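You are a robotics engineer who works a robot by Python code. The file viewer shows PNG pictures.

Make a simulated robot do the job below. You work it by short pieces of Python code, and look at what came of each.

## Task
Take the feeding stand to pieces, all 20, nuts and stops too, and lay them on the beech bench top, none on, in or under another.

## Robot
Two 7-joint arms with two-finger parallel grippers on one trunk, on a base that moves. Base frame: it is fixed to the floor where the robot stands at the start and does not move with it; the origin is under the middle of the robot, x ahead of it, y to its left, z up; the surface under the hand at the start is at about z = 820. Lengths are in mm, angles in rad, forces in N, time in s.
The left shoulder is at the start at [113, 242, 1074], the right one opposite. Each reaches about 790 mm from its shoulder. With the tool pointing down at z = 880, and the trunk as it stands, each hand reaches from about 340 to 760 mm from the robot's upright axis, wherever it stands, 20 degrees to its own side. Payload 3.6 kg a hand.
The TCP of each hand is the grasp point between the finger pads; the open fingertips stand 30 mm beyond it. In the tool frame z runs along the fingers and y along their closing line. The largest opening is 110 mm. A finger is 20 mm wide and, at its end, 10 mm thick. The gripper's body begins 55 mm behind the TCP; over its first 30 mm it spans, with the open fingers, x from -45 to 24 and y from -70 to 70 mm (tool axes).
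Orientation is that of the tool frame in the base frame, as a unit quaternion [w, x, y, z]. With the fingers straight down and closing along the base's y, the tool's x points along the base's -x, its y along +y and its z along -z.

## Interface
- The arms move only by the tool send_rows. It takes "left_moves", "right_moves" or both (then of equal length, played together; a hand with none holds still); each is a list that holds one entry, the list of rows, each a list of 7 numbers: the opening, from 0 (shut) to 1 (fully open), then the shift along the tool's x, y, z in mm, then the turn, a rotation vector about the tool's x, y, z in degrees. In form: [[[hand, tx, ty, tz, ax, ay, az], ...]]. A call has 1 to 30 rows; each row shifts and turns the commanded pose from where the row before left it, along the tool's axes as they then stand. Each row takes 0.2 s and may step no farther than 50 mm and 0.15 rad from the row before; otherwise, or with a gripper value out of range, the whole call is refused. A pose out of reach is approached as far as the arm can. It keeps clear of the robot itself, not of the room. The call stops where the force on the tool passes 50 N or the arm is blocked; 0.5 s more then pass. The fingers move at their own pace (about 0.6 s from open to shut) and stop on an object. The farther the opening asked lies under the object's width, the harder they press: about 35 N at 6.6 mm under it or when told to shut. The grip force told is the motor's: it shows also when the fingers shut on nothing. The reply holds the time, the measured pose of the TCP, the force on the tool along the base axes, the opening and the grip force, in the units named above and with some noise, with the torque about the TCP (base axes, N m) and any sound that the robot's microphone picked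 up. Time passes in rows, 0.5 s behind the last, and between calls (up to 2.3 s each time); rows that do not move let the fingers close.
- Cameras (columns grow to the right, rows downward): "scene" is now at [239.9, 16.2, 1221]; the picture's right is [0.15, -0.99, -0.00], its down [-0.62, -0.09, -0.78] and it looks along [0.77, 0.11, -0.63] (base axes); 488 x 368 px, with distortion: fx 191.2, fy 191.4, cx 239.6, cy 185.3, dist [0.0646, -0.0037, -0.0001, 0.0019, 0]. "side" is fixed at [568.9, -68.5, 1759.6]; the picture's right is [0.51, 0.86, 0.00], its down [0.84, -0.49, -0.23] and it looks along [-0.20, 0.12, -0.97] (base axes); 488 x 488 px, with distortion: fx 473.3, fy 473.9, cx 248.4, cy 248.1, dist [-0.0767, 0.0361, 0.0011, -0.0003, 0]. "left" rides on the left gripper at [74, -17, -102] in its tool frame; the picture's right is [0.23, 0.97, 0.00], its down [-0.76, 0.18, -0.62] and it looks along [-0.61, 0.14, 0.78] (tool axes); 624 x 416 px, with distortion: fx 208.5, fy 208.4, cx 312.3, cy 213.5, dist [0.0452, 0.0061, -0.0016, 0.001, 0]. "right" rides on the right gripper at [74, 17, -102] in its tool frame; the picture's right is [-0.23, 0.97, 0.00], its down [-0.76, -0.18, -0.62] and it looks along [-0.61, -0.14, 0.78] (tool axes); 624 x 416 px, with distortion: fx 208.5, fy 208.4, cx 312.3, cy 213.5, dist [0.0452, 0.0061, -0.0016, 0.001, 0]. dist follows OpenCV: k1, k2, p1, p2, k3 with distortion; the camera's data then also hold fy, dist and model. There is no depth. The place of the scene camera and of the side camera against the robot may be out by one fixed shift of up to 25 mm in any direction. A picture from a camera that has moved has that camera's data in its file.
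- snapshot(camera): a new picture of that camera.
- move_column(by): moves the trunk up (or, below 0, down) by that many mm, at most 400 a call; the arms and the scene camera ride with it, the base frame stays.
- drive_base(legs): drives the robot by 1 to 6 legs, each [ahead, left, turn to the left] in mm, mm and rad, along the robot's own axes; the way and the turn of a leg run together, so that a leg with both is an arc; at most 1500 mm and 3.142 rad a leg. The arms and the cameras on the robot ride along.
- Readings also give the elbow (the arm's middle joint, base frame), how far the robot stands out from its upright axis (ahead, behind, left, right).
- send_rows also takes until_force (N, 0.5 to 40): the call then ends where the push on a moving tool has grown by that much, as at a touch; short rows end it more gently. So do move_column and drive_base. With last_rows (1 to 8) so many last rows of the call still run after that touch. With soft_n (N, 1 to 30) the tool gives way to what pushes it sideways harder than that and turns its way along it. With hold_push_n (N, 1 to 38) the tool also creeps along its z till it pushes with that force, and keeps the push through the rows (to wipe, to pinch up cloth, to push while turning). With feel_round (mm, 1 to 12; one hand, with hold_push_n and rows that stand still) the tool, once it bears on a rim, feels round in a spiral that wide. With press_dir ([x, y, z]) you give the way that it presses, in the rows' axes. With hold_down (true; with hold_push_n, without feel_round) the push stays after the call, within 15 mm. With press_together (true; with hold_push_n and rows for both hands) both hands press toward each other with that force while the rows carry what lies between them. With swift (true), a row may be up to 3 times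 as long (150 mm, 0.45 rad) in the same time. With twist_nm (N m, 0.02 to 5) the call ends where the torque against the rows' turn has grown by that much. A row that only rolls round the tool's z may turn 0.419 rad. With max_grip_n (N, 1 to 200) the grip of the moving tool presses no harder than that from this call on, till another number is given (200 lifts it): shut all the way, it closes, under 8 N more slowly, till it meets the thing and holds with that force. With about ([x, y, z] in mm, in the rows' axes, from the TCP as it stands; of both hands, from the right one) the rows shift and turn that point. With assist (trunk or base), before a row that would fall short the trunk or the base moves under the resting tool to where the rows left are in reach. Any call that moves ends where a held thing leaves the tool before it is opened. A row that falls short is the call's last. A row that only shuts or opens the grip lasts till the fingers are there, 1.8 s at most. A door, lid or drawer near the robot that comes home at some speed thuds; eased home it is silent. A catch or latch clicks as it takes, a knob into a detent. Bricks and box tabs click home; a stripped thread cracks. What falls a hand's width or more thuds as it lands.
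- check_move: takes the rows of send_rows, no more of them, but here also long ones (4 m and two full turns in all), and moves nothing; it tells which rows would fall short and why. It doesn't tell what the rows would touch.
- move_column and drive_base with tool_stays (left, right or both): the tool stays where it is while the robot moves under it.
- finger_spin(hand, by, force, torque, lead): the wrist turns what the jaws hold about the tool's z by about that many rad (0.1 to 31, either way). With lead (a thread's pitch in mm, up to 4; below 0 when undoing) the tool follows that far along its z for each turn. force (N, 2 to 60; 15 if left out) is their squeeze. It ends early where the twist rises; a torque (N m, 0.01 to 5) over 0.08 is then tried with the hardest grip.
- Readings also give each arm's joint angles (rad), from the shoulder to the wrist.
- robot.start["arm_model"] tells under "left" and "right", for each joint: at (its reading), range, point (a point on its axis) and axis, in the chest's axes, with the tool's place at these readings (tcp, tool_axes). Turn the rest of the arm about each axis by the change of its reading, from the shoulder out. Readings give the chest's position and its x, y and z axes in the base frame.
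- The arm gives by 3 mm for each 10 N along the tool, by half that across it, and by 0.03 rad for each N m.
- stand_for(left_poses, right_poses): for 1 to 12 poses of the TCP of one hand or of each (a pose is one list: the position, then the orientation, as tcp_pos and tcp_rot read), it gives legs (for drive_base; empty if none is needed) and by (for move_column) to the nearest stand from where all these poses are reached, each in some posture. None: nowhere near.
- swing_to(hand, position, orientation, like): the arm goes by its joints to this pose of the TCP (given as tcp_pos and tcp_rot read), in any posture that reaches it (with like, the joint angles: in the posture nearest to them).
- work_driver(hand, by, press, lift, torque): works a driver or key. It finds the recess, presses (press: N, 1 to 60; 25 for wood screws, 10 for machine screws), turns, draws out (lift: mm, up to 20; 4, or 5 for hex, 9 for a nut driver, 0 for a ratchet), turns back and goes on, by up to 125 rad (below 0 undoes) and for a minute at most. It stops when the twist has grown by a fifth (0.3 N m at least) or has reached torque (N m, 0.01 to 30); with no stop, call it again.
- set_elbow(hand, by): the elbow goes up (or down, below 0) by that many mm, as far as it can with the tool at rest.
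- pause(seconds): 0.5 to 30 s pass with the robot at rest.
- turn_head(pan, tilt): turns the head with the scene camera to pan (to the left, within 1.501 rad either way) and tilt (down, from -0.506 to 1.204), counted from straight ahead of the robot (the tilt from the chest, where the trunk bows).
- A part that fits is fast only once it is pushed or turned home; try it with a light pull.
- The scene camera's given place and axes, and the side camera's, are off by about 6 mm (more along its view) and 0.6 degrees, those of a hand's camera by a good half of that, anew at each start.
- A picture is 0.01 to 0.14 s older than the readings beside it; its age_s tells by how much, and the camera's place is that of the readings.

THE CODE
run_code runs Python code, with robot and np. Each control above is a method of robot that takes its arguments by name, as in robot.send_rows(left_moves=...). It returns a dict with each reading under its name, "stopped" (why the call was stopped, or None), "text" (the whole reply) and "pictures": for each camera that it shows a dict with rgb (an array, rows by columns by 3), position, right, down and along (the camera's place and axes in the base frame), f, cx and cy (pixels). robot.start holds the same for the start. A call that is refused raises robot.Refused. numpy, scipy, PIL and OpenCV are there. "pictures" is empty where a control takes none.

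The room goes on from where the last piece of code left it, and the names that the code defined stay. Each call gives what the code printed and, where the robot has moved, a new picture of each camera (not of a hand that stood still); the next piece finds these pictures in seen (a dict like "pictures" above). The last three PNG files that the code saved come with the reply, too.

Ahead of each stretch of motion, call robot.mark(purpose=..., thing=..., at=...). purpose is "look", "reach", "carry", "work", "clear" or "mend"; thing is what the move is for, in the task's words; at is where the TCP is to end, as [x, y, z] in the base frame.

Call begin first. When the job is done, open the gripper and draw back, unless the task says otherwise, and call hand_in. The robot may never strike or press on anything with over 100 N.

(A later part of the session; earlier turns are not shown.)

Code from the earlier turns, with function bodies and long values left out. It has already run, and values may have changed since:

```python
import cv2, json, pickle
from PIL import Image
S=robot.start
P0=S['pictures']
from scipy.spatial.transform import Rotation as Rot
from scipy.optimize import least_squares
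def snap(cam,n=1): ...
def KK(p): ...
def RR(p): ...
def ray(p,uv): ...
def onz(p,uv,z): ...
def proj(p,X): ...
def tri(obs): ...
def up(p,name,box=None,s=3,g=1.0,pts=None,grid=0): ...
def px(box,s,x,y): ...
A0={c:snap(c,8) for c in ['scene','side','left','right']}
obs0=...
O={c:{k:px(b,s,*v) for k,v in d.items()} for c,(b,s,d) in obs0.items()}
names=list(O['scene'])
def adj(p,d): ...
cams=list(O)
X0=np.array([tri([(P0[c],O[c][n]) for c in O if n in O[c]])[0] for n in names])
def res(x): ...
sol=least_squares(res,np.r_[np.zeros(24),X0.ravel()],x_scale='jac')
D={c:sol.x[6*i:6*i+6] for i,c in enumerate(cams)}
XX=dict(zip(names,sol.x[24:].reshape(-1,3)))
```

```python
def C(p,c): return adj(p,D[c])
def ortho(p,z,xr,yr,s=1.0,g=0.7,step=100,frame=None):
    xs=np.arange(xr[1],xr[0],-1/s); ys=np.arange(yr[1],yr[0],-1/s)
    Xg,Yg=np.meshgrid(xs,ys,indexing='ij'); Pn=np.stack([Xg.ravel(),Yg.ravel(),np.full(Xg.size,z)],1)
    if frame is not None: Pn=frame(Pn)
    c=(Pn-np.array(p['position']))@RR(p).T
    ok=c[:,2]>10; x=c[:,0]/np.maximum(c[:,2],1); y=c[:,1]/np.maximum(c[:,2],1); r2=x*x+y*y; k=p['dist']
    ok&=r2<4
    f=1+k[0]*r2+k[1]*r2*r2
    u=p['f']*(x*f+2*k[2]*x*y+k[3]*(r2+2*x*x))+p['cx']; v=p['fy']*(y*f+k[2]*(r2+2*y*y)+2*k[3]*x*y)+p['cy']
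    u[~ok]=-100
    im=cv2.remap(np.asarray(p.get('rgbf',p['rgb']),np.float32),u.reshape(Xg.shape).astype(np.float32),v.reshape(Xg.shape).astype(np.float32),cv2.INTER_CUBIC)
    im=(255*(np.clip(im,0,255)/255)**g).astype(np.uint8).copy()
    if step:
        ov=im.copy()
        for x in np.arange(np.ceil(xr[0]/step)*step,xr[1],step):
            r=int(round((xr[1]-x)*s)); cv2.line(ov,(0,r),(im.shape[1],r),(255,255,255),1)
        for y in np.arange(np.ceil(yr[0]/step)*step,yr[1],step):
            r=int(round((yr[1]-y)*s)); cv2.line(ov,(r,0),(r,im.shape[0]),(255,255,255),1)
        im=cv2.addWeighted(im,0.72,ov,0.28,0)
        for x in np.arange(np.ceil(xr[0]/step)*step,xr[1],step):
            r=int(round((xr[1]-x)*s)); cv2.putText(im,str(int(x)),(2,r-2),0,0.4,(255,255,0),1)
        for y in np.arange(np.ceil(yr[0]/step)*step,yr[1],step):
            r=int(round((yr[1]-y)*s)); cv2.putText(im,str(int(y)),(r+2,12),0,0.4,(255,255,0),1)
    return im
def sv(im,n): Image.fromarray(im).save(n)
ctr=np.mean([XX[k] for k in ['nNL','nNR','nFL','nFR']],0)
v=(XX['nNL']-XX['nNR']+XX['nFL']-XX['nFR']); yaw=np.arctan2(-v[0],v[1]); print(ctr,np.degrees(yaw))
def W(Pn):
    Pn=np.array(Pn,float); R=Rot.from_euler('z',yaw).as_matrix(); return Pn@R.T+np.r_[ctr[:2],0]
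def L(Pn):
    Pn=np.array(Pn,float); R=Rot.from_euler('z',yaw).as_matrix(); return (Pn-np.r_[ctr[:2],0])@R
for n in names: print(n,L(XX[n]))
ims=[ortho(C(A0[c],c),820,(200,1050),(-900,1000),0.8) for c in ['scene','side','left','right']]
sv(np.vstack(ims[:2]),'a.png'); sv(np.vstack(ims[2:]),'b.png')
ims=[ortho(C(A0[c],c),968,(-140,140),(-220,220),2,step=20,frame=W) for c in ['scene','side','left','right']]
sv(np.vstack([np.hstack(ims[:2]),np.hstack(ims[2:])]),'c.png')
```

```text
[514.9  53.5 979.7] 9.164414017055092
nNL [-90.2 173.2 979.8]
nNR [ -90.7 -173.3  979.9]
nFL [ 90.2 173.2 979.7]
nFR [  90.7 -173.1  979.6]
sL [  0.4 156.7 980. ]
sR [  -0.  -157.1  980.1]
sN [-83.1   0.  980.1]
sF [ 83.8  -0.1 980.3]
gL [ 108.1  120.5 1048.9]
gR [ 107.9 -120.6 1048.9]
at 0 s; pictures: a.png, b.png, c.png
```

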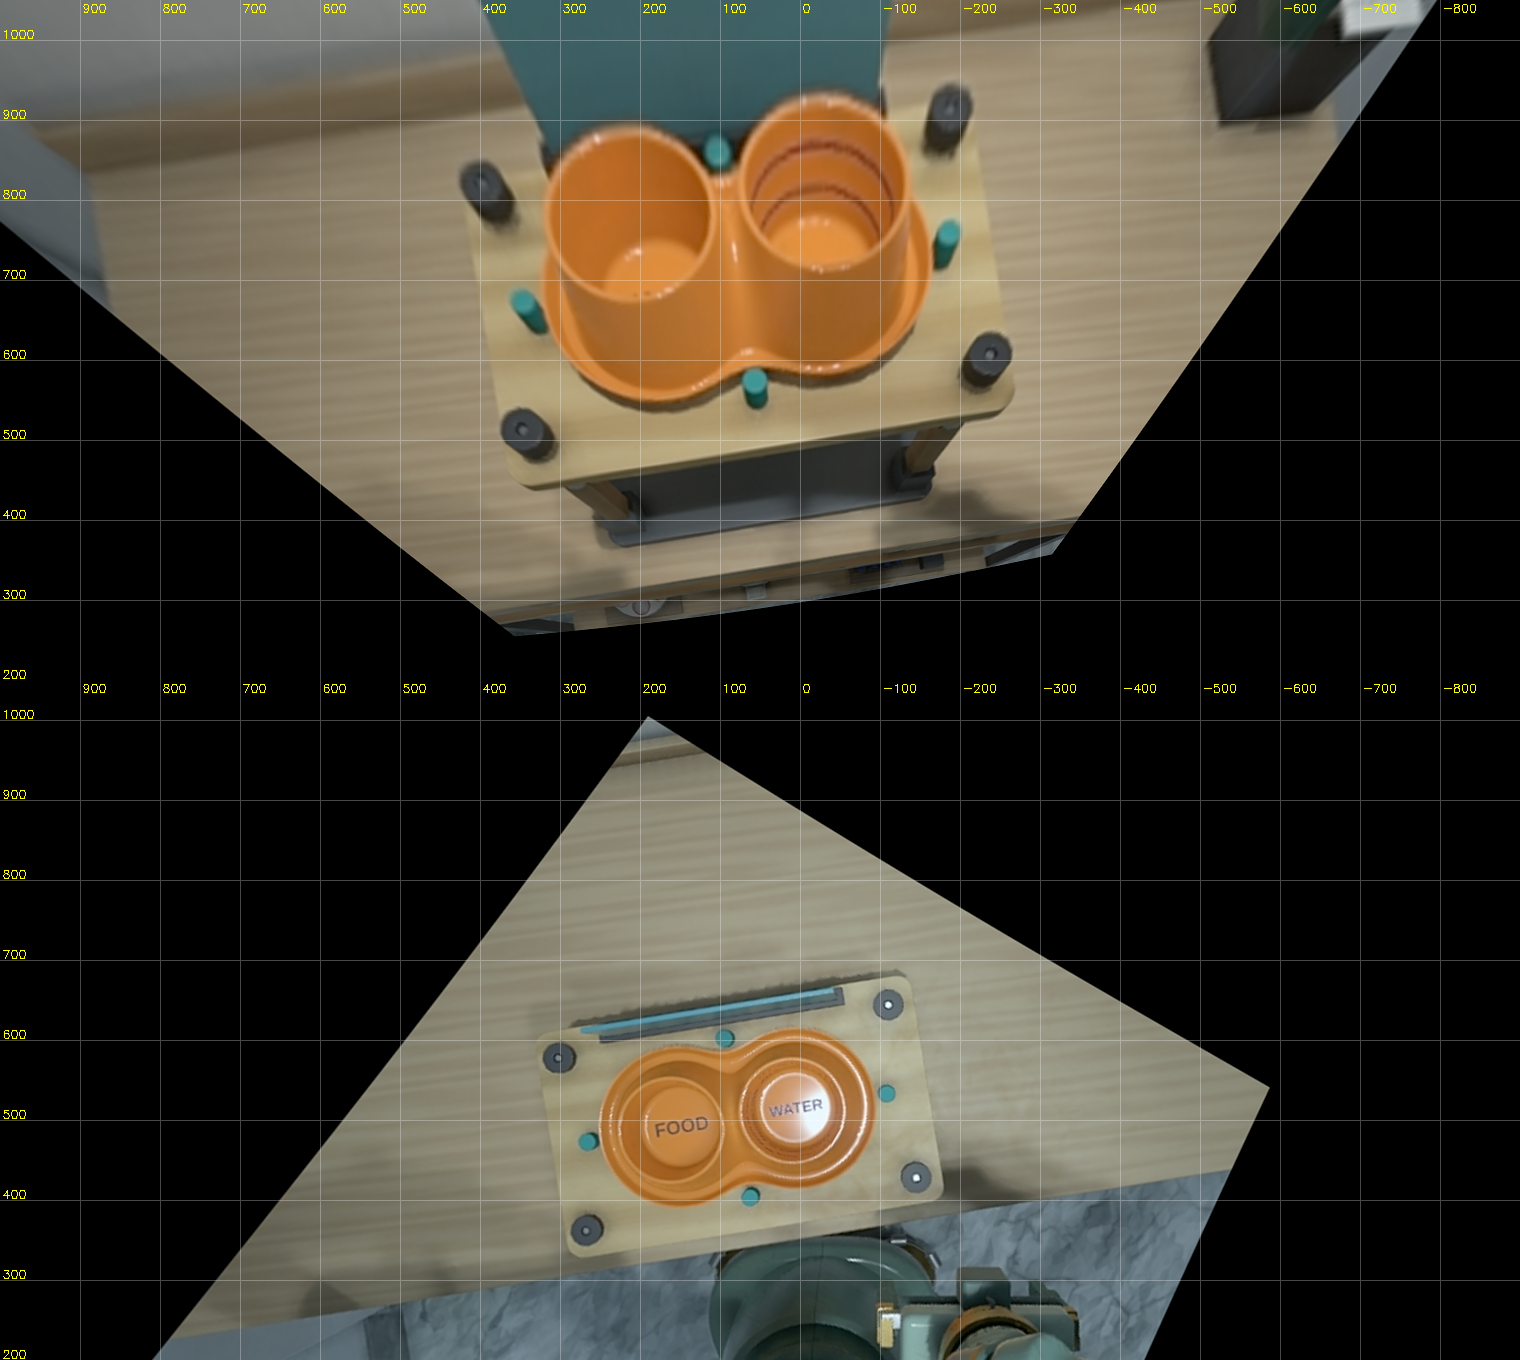

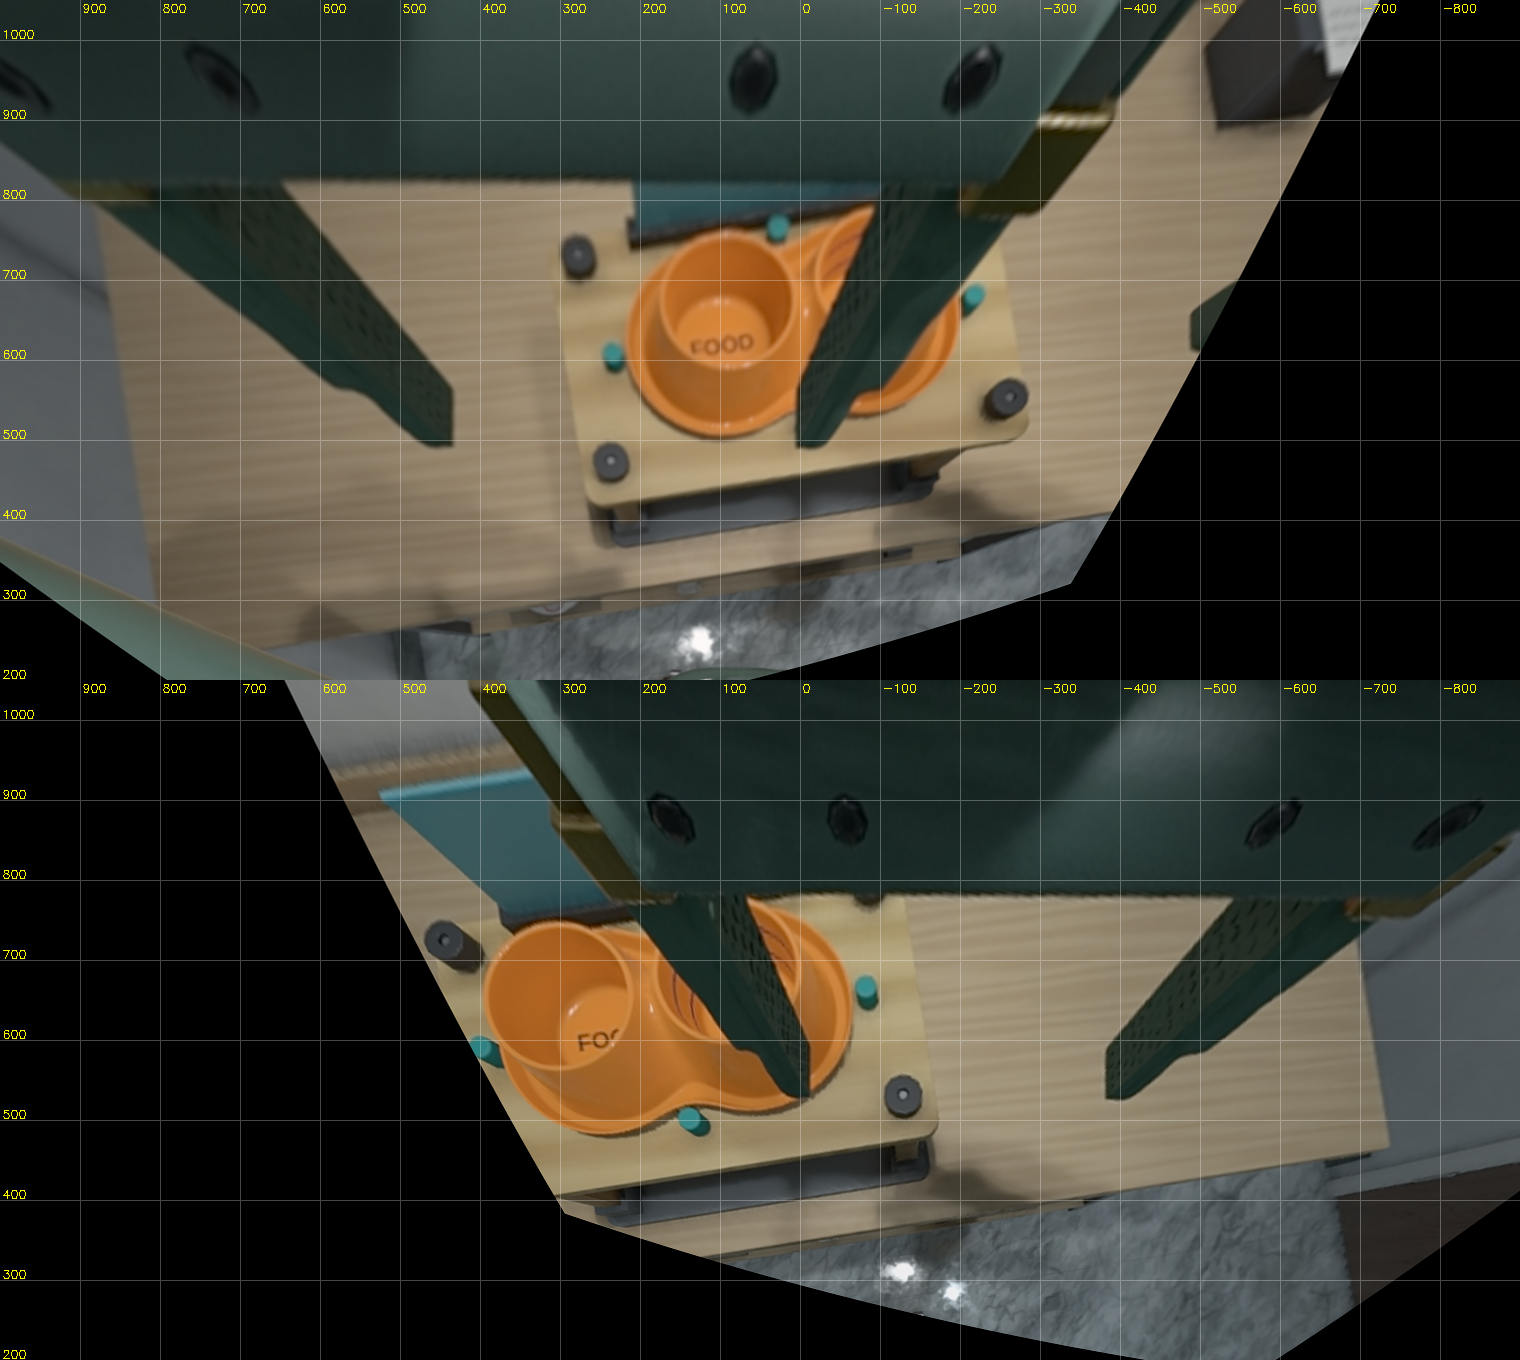

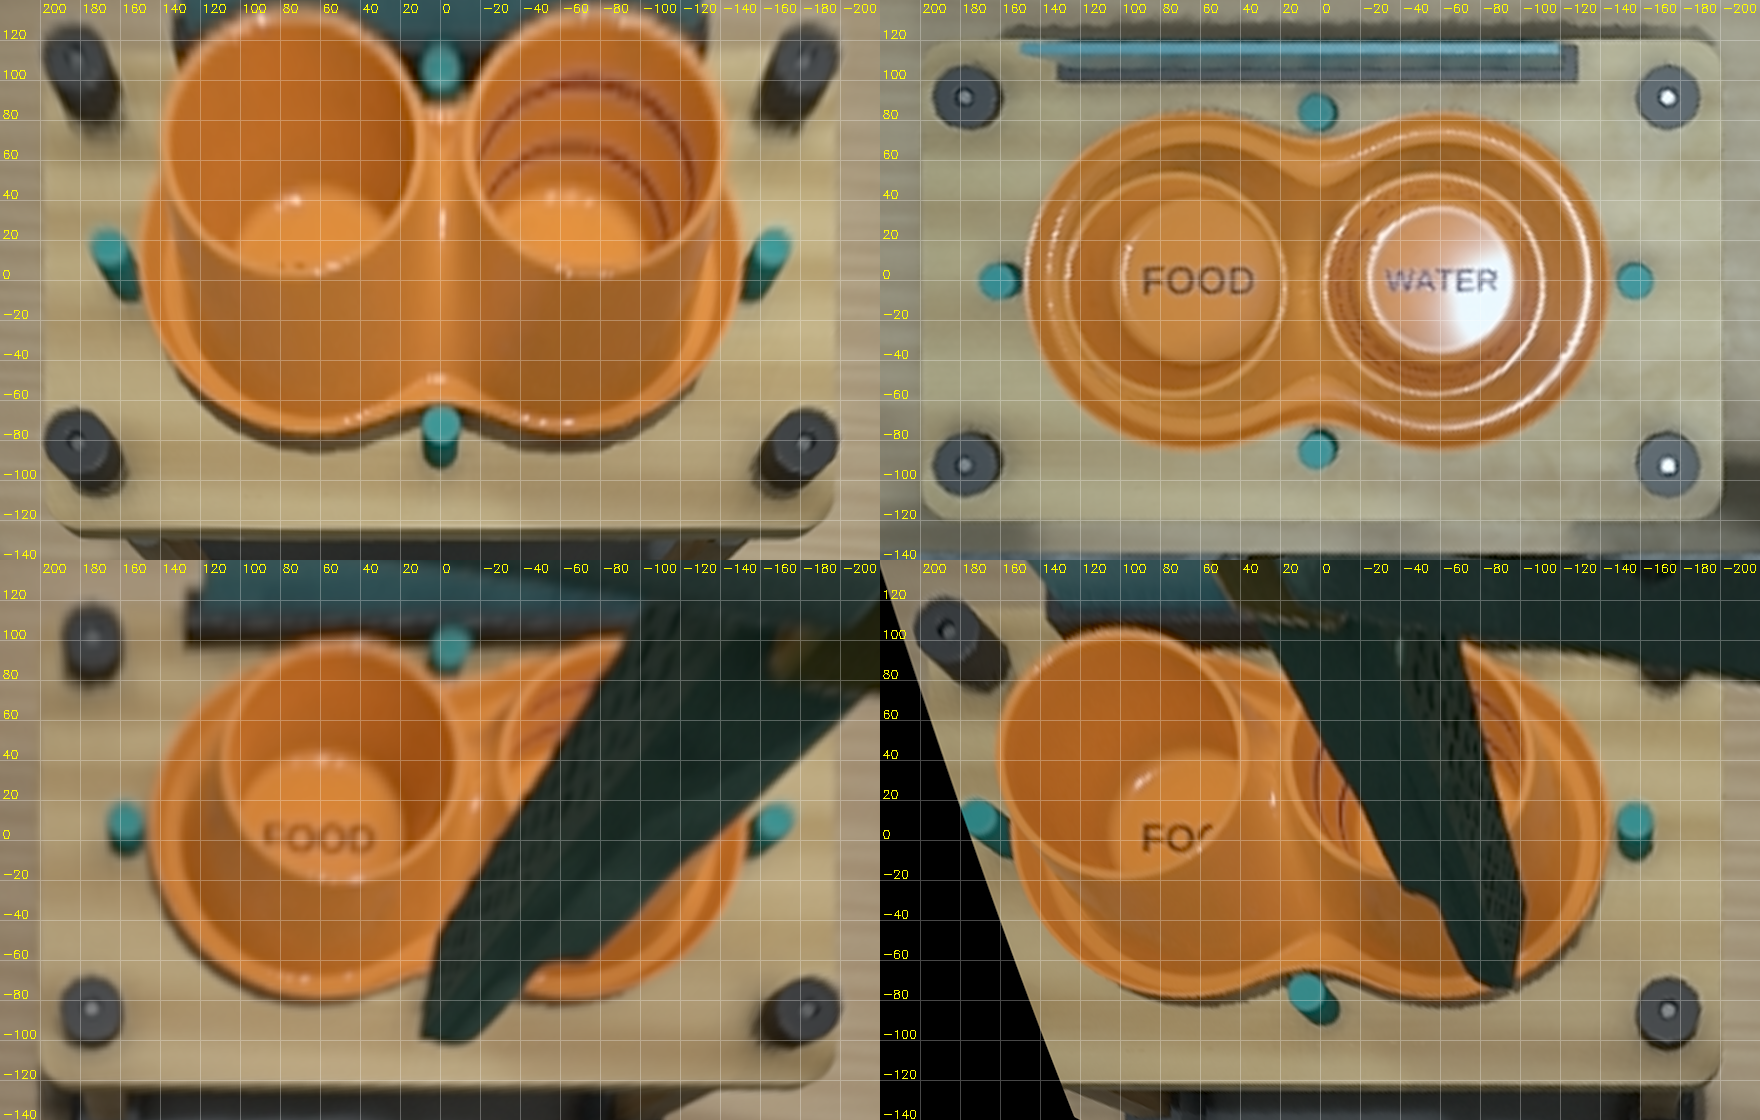

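```python
AM=S['arm_model']; ST={k:v for k,v in S.items() if k not in('pictures','arm_model')}
def q2R(q): return Rot.from_quat([q[1],q[2],q[3],q[0]]).as_matrix()
def R2q(R):
    q=Rot.from_matrix(R).as_quat(); return [float(q[3]),float(q[0]),float(q[1]),float(q[2])]
def fk(h,q,ch=None):
    m=AM[h]; R=np.eye(3); t=np.zeros(3); pts=[];axs=[]
    cp,ca=ch if ch else (np.array(ST['chest position']),np.array(ST['chest axes']).T)
    for i in range(7):
        a=np.array(m['axis'][i]);a=a/np.linalg.norm(a); p=np.array(m['point'][i])
        pts.append(cp+ca@(R@p+t)); axs.append(ca@R@a)
        Ri=cv2.Rodrigues(a*(q[i]-m['at'][i]))[0]
        t=t+R@(p-Ri@p); R=R@Ri
    return cp+ca@(R@np.array(m['tcp'])+t), ca@R@np.array(m['tool_axes']).T, np.array(pts), np.array(axs)
for h in ['left','right']:
    p,R,pts,_=fk(h,S[h+'_joint angles']); print(p,R.round(2),pts)
def ik(h,p,R,q0,ch=None,it=60):
    q=np.array(q0,float); rg=np.array(AM[h]['range'])
    for i in range(it):
        pp,Rr,pts,axs=fk(h,q,ch)
        e=np.r_[(p-pp)/200,cv2.Rodrigues(R@Rr.T)[0].ravel()]
        if np.linalg.norm(e)<1e-3: break
        J=np.vstack([np.cross(axs,pp-pts).T/200,axs.T])
        for k in range(3):
            dq=J.T@np.linalg.solve(J@J.T+2e-3*np.eye(6),e)
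            bad=((q+dq<rg[:,0]+.03)&(q<rg[:,0]+.031))|((q+dq>rg[:,1]-.03)&(q>rg[:,1]-.031))
            if not bad.any(): break
            J[:,bad]=0
        dq*=min(1,0.3/max(1e-9,np.abs(dq).max())); q=np.clip(q+dq,rg[:,0]+.03,rg[:,1]-.03)
    return q,np.linalg.norm(e)
RD=np.diag([-1.,1,-1])
def Rz(d): return Rot.from_euler('z',d,degrees=True).as_matrix()
def Ry(d): return Rot.from_euler('y',d,degrees=True).as_matrix()
def Rx(d): return Rot.from_euler('x',d,degrees=True).as_matrix()
YAW=np.degrees(yaw)
def TR(y=0,pitch=0,roll=0):
    # yaw rel. to stand; pitch>0: fingers point forward (away)
    return Rz(YAW+y)@Ry(-pitch)@Rx(roll)@RD
ims=[ortho(C(A0[c],c),1013,(-100,100),(-160,160),2.5,step=20,frame=W) for c in ['scene','side','left','right']]
sv(np.vstack([np.hstack(ims[:2]),np.hstack(ims[2:])]),'a.png')
ims=[ortho(C(A0[c],c),964,(-140,140),(-220,220),2,step=20,frame=W) for c in ['scene','side','left','right']]
sv(np.vstack([np.hstack(ims[:2]),np.hstack(ims[2:])]),'b.png')
up(A0['scene'],'c.png',(100,205,180,295),14,0.55)
print([m for m in dir(robot) if not m.startswith('_')])
```

```text
[ 305.3  168.4 1226.5] [[-1.  0.  0.]
 [ 0.  1. -0.]
 [-0. -0. -1.]] [[ 113.8  173.9 1073.9]
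 [ 113.8  241.9 1073.9]
 [ 160.6  301.7 1128.7]
 [ 276.   419.5 1274.8]
 [ 296.1  346.6 1335.1]
 [ 305.1  168.8 1416.5]
 [ 305.2  168.7 1361.5]]
[ 381.7 -153.9 1168.4] [[-1. -0.  0.]
 [-0.  1.  0.]
 [-0.  0. -1.]] [[ 113.8 -173.5 1073.9]
 [ 113.8 -241.5 1073.9]
 [ 168.8 -299.7 1122.5]
 [ 308.2 -412.5 1250.4]
 [ 345.1 -336.8 1297.8]
 [ 381.6 -154.2 1358.4]
 [ 381.6 -154.1 1303.4]]
['Refused', 'start']
at 0 s; pictures: a.png, b.png, c.png
```

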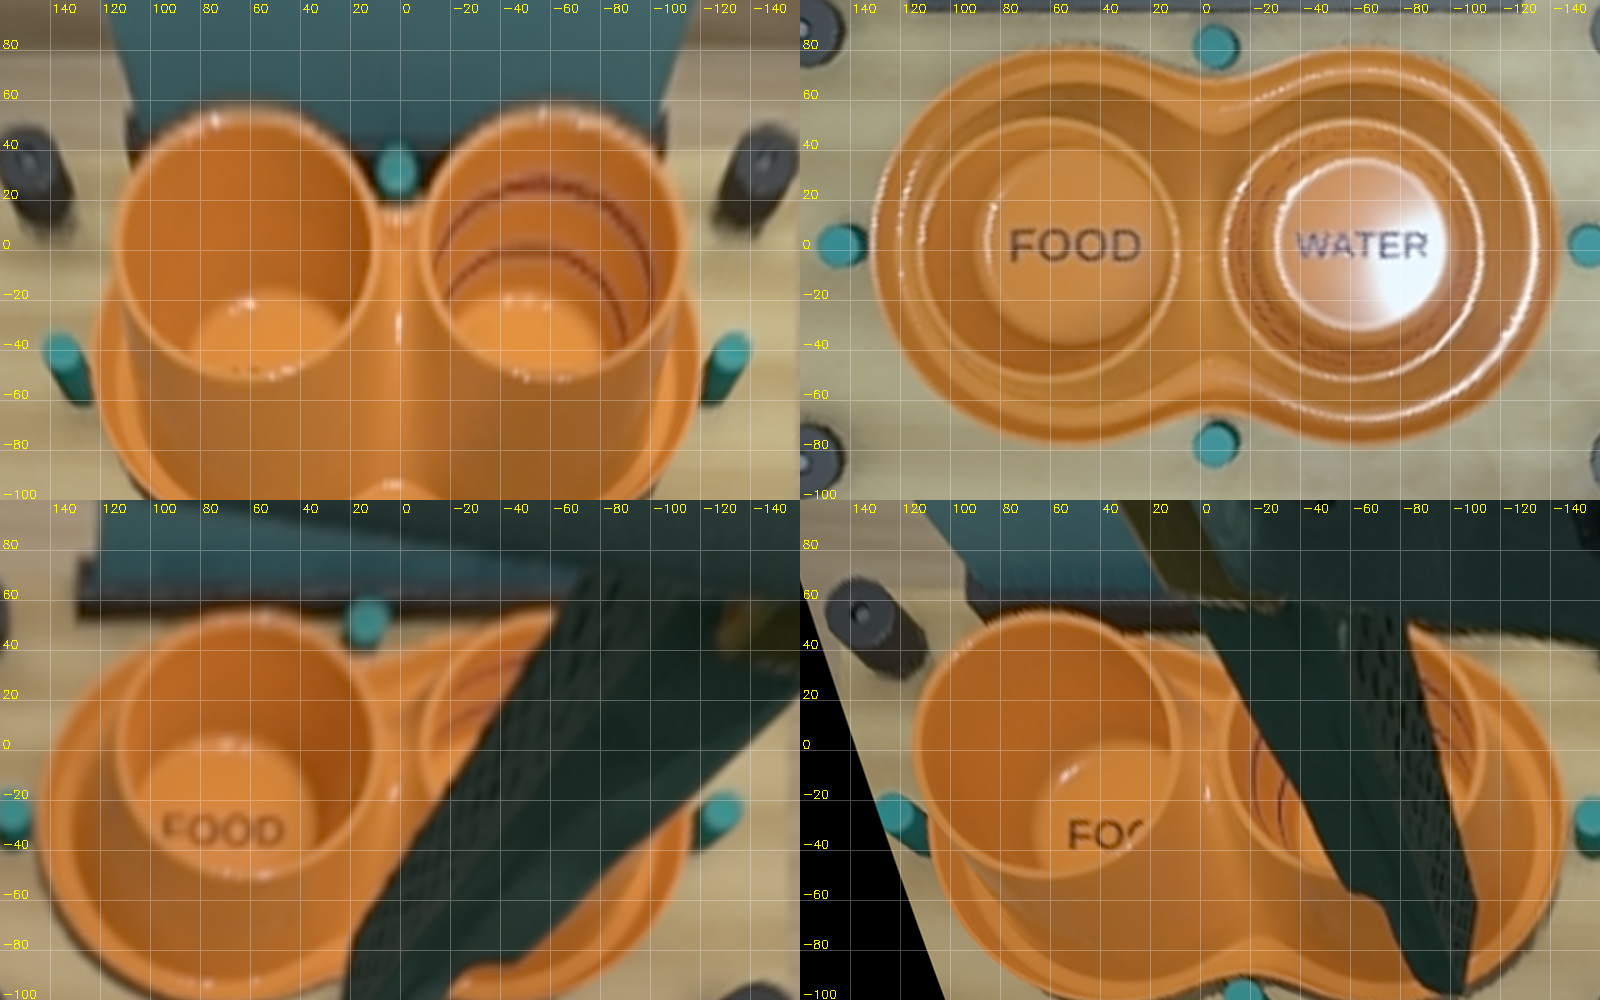

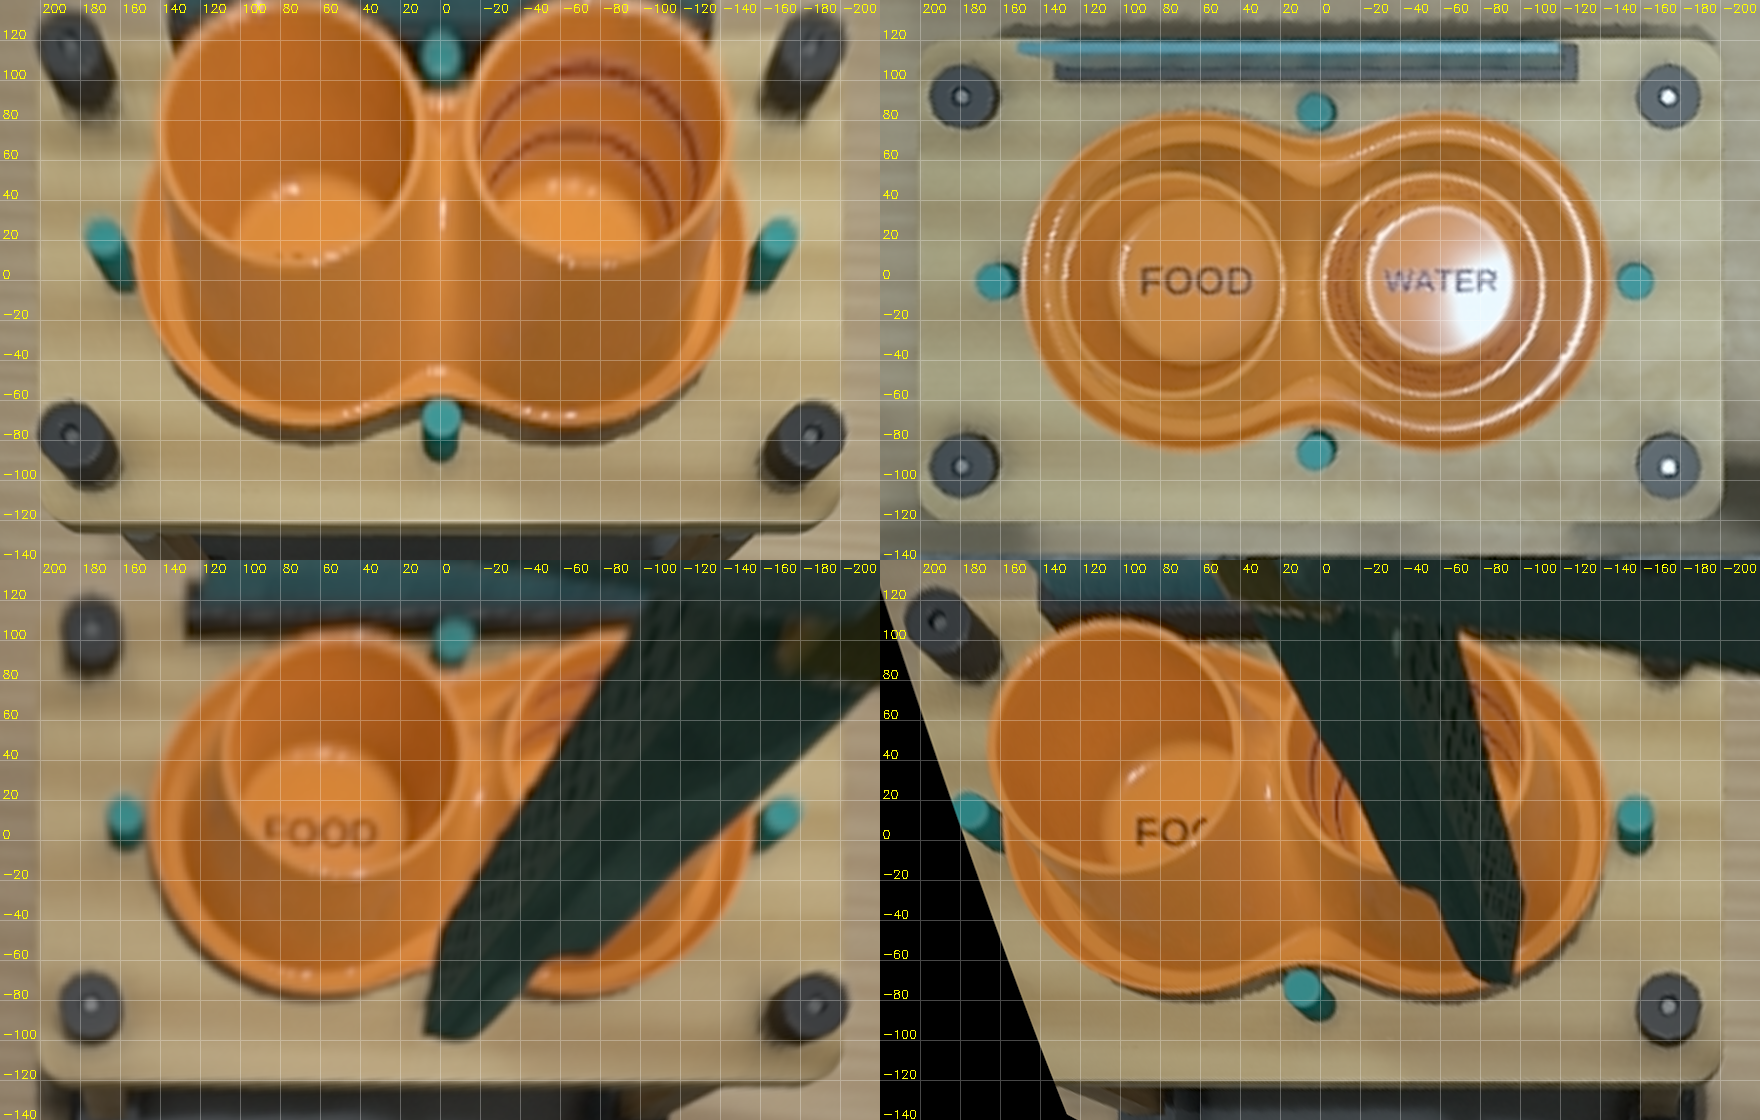

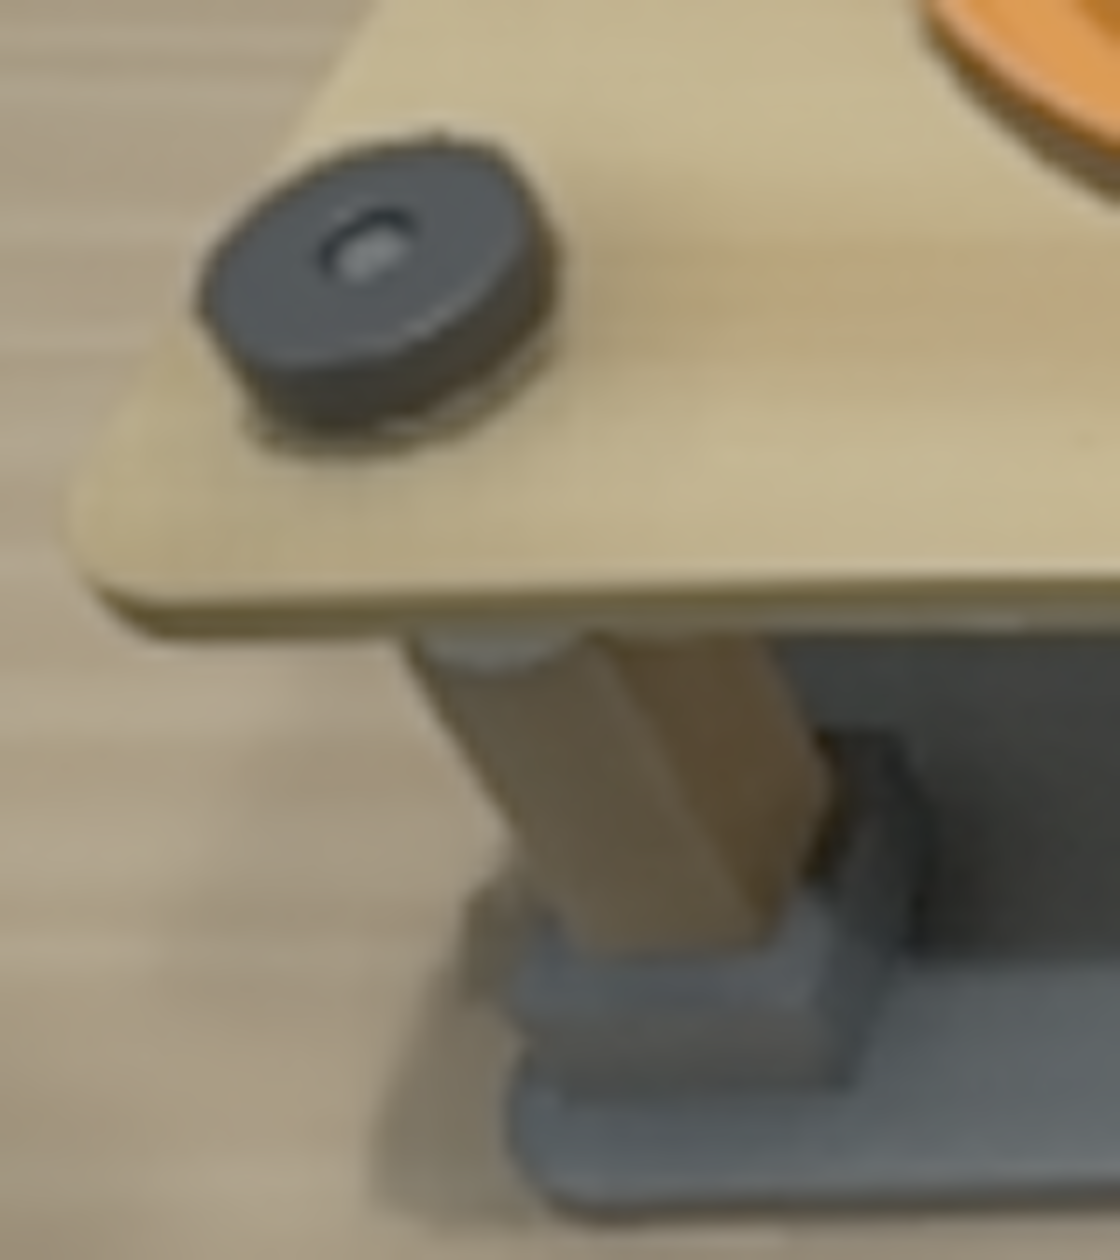

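```python
LOG=[]
def upd(r,show=None):
    for k,v in r.items():
        if k not in('pictures',): ST[k]=v
    LOG.append(r)
    known=('left_','right_','time_s','trunk travel','robot x','stands out','chest ','head pan')
    extra=[l for l in r['text'].split('\n') if not l.startswith(known)]
    for h in (show or []):
        R=q2R(ST[h+'_tcp_rot']); e=Rot.from_matrix(Rz(-YAW)@R@RD.T).as_euler('ZYX',degrees=True)
        print(h,'t',ST['time_s'],'L',L(ST[h+'_tcp_pos']),'ypr',e*[1,-1,1],'F',ST[h+'_contact_force'],'T',ST[h+'_wrist_torque'],'open',ST[h+'_opening'],'grip',ST[h+'_grip_force'],'q',np.round(ST[h+'_joint angles'],2).tolist())
    if r.get('stopped') or extra: print('  stopped:',r.get('stopped'),extra)
    return r
OP={'left':110.,'right':110.}
def pose(h): return np.array(ST[h+'_tcp_pos'],float),q2R(ST[h+'_tcp_rot'])
def wp(p=None,R=None,o=None,v=40,r=40): return dict(p=p,R=R,o=o,v=v,r=r)
def slerp(A,B,t): return A@Rot.from_rotvec(Rot.from_matrix(A.T@B).as_rotvec()*t).as_matrix()
def ang(A,B): return np.linalg.norm(Rot.from_matrix(A.T@B).as_rotvec())
def dense(start,wps,acc=14,w=0.135):
    K=[start]
    for k in wps:
        K.append((K[-1][0] if k['p'] is None else np.array(k['p'],float),K[-1][1] if k['R'] is None else k['R'],K[-1][2] if k['o'] is None else k['o']))
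    mix=lambda a,b,t:(a[0]+(b[0]-a[0])*t,slerp(a[1],b[1],t),a[2]+(b[2]-a[2])*t)
    n=len(wps); ln=[max(np.linalg.norm(K[i+1][0]-K[i][0]),1e-6) for i in range(n)]
    pts=[K[0]]; vs=[]
    for i in range(n):
        t0=0 if i==0 else min(.5,wps[i-1]['r']/ln[i]); t1=1 if i==n-1 else 1-min(.5,wps[i]['r']/ln[i])
        for t in np.linspace(t0,t1,25)[1:]: pts.append(mix(K[i],K[i+1],t)); vs.append(wps[i]['v'])
        if i<n-1:
            a=pts[-1]; c=mix(K[i+1],K[i+2],min(.5,wps[i]['r']/ln[i+1]))
            for t in np.linspace(0,1,15)[1:]:
                pts.append(mix(mix(a,K[i+1],t),mix(K[i+1],c,t),t)); vs.append(wps[i]['v']*(1-t)+wps[i+1]['v']*t)
    ds=np.array([max(np.linalg.norm(b[0]-a[0]),ang(a[1],b[1])/w*v,abs(b[2]-a[2])/35*v,1e-6) for a,b,v in zip(pts,pts[1:],vs)])
    v=np.r_[0,np.minimum(vs[:-1],vs[1:]),0].astype(float)
    for i in range(len(ds)): v[i+1]=min(v[i+1],np.sqrt(v[i]**2+2*acc*ds[i]))
    for i in range(len(ds))[::-1]: v[i]=min(v[i],np.sqrt(v[i+1]**2+2*acc*ds[i]))
    T=np.r_[0,np.cumsum(2*ds/(v[:-1]+v[1:]+1e-9))]
    def at(t):
        t=min(max(t,0),T[-1]); i=min(np.searchsorted(T,t,side='right')-1,len(ds)-1); dt=t-T[i]; Dt=T[i+1]-T[i]
        return mix(pts[i],pts[i+1],min(1,(v[i]*dt+.5*(v[i+1]-v[i])/Dt*dt*dt)/ds[i]))
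    return at,T[-1]
def torows(seq):
    return [[float(np.clip(b[2]/110,0,1))]+[float(x) for x in a[1].T@(b[0]-a[0])]+[float(x) for x in np.degrees(Rot.from_matrix(a[1].T@b[1]).as_rotvec())] for a,b in zip(seq,seq[1:])]
def plan(starts=None,**hw):
    d={h:dense((starts or {}).get(h) or (*pose(h),OP[h]),w) for h,w in hw.items()}
    n=max(1,int(np.ceil(max(T for a,T in d.values()))))
    seq={h:[a(T*i/n) for i in range(n+1)] for h,(a,T) in d.items()}
    return {h:torows(s) for h,s in seq.items()},seq
def send(rows,**kw):
    n=len(next(iter(rows.values()))); 
    parts=int(np.ceil(n/30)); m=int(np.ceil(n/parts))
    for i in range(0,n,m):
        r=robot.send_rows(**{h+'_moves':[v[i:i+m]] for h,v in rows.items()},**kw)
        for h,v in rows.items(): OP[h]=v[i:i+m][-1][0]*110
        upd(r,list(rows))
        if r.get('stopped'): break
    return r
def go(left=None,right=None,tail=None,**kw):
    hw={h:w for h,w in (('left',left),('right',right)) if w}
    rows,_=plan(**hw)
    if tail:
        for h in rows: rows[h]+=[[tail.get(h,rows[h][-1][0]*110)/110,0,0,0,0,0,0]]
    return send(rows,**kw)
def chk(h,poses):
    seq=[(*pose(h),OP[h])]+[(np.array(p,float),R,OP[h]) for p,R in poses]
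    print(robot.check_move(**{h+'_moves':[torows(seq)]})['text'])
def sim(h,poses,q=None,ch=None):
    q=np.array(ST[h+'_joint angles'] if q is None else q); p0,R0=fk(h,q,ch)[:2]
    for p,R in poses:
        p=np.array(p,float); n=int(max(np.linalg.norm(p-p0)/40,ang(R0,R)/.15))+1; em=0
        for t in np.linspace(0,1,n+1)[1:]:
            q,e=ik(h,p0+(p-p0)*t,slerp(R0,R,t),q,ch); em=max(em,e)
        pts=fk(h,q,ch)[2]; print(L(p),np.round(q,2).tolist(),'err %.3f %.3f'%(em,e),'elbow',L(pts[3]),'wrist',L(pts[5])); p0,R0=p,R
    return q
def mark(pu,th,at): robot.mark(purpose=pu,thing=th,at=[float(round(x,1)) for x in at])
ps=[(W([0,0,1080]),TR(0)),(W([0,0,1020]),TR(0)),(W([0,0,1070]),TR(0)),(W([10,-600,1050]),TR(-90)),(W([10,-600,876]),TR(-90)),(W([10,-600,976]),TR(-90)),
    (W([108,0,1130]),TR(-90)),(W([108,0,1060]),TR(-90)),(W([108,0,1110]),TR(-90)),(W([108,-370,1080]),TR(-90)),(W([110,-370,865]),TR(-90,0,64))]
print(TR(-90,0,64)[:,2])
sim('right',ps); chk('right',ps)
```

```text
[ 0.9  0.1 -0.4]
[   0.    0. 1080.] [2.3, -0.03, -1.59, 1.15, -1.86, 2.13, -2.83] err 0.000 0.000 elbow [-162.7 -232.8 1214. ] wrist [  -0.     0.  1269.9]
[   0.    0. 1020.] [2.18, 0.0, -1.6, 1.28, -1.91, 2.02, -2.69] err 0.000 0.000 elbow [-148.2 -246.6 1178.6] wrist [   0.     0.  1209.9]
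[   0.    0. 1070.] [2.28, -0.02, -1.59, 1.18, -1.87, 2.11, -2.8] err 0.000 0.000 elbow [-160.  -235.6 1208.3] wrist [   0.     0.  1259.9]
[  10. -600. 1050.] [2.19, 0.53, -2.38, 0.09, -1.74, 2.26, -2.97] err 0.036 0.036 elbow [-200.3 -409.7 1152. ] wrist [   5.4 -593.2 1240.5]
[  10. -600.  876.] [1.86, 0.56, -2.54, 0.07, -1.23, 1.95, -2.97] err 0.111 0.111 elbow [-197.6 -421.4 1055.6] wrist [  15.3 -617.2 1069.1]
[  10. -600.  976.] [2.04, 0.54, -2.54, 0.07, -1.44, 2.13, -2.97] err 0.083 0.029 elbow [-194.5 -415.4 1107.5] wrist [  16.1 -605.1 1166.6]
[ 108.    0. 1130.] [2.49, -0.32, -2.39, 0.44, -1.04, 2.03, -1.75] err 0.317 0.300 elbow [-185.1 -151.  1234.8] wrist [  67.4  -42.5 1325.8]
[ 108.    0. 1060.] [2.17, -0.37, -1.57, 0.32, -2.15, 2.23, -1.81] err 0.313 0.073 elbow [-159.7 -130.9 1166.8] wrist [  90.3   -8.7 1246.8]
[ 108.    0. 1110.] [2.26, -0.37, -1.57, 0.28, -2.14, 2.29, -1.87] err 0.131 0.131 elbow [-169.  -129.4 1190.2] wrist [  76.4  -14.8 1292.4]
[ 108. -370. 1080.] [2.29, 0.18, -2.54, 0.32, -1.41, 2.21, -2.51] err 0.122 0.001 elbow [-164.  -311.1 1189.6] wrist [ 107.8 -370.  1269.9]
[ 110. -370.  865.] [0.92, 0.86, -0.7, 1.74, -2.83, 0.86, -1.2] err 0.042 0.042 elbow [-330.1 -473.6  916.2] wrist [ -58.5 -379.6  951.3]
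right hand would fall short: row 4, 7, 8, 9, 10, 11 (row 4: the arm is stretched; short by 10.0 mm and 0.017 rad; another posture of the arm reaches the last pose; with assist the robot looks for a place from which the rows are in reach)
at 0 s; pictures: scene, side
```

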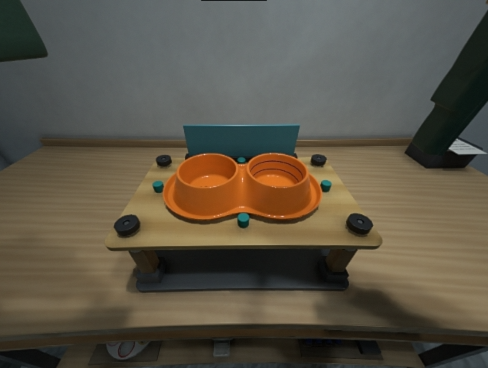

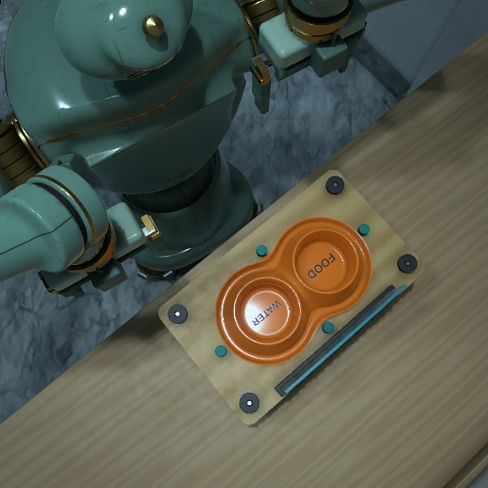

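```python
ps=[(W([0,0,1080]),TR(0)),(W([0,0,1020]),TR(0)),(W([0,0,1070]),TR(0)),(W([60,600,1050]),TR(90)),(W([60,600,876]),TR(90)),(W([60,600,976]),TR(90)),
    (W([108,10,1100]),TR(90)),(W([108,10,1064]),TR(90)),(W([108,10,1110]),TR(90)),(W([150,350,1080]),TR(90)),(W([190,350,865]),TR(90,0,-64))]
print(TR(90,0,-64)[:,2])
sim('left',ps); chk('left',ps)
ims=[ortho(C(A0[c],c),820,(-220,500),(-850,850),0.9,frame=W) for c in ['left','right']]
sv(np.vstack(ims),'a.png')
```

```text
[ 0.9  0.1 -0.4]
[   0.    0. 1080.] [2.25, 0.3, -1.52, 1.47, -1.98, 2.23, -2.55] err 0.000 0.000 elbow [ -79.6  269.4 1199.8] wrist [  -0.1    0.1 1270. ]
[   0.    0. 1020.] [2.12, 0.34, -1.52, 1.58, -2.03, 2.12, -2.44] err 0.000 0.000 elbow [ -66.2  277.6 1161.1] wrist [  -0.1    0.1 1210. ]
[   0.    0. 1070.] [2.23, 0.31, -1.52, 1.49, -1.98, 2.21, -2.53] err 0.000 0.000 elbow [ -77.   271.1 1193.4] wrist [  -0.1    0.1 1260. ]
[  60.  600. 1050.] [2.46, 1.17, -1.95, 0.8, -2.46, 2.4, -2.74] err 0.001 0.001 elbow [-198.2  503.  1151.5] wrist [  59.8  599.8 1239.9]
[ 60. 600. 876.] [1.96, 1.34, -1.77, 1.03, -2.08, 1.83, -2.3] err 0.000 0.000 elbow [-219.9  527.1 1080.3] wrist [  59.9  599.9 1066. ]
[ 60. 600. 976.] [2.24, 1.29, -1.81, 0.96, -2.34, 2.19, -2.52] err 0.000 0.000 elbow [-213.4  520.9 1112.5] wrist [  59.9  599.9 1166. ]
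[ 108.   10. 1100.] [2.23, 0.11, -1.56, 0.82, -2.22, 2.4, -1.56] err 0.001 0.001 elbow [ -80.2  209.2 1196. ] wrist [ 107.7   10.1 1290. ]
[ 108.   10. 1064.] [2.15, 0.16, -1.51, 0.95, -2.23, 2.33, -1.45] err 0.000 0.000 elbow [ -69.6  223.8 1172.5] wrist [ 107.8   10.1 1254. ]
[ 108.   10. 1110.] [2.26, 0.09, -1.58, 0.78, -2.21, 2.42, -1.6] err 0.000 0.000 elbow [ -83.8  203.8 1202.4] wrist [ 107.8   10.  1300. ]
[ 150.  350. 1080.] [2.32, 0.77, -1.8, 0.95, -2.24, 2.37, -2.14] err 0.000 0.000 elbow [-119.1  410.2 1181.4] wrist [ 149.8  349.9 1270. ]
[190. 350. 865.] [0.55, 1.05, -0.28, 1.77, -2.83, 0.91, -1.13] err 0.189 0.189 elbow [-251.2  501.   925.5] wrist [ 15.4 391.3 951.4]
left hand would fall short: row 11 (row 11: joint 5 at its end (1 is at the shoulder); short by 21.0 mm and 0.105 rad; another posture of the arm reaches the last pose; with assist the robot looks for a place from which the rows are in reach)
at 0 s; pictures: scene, side, a.png
```

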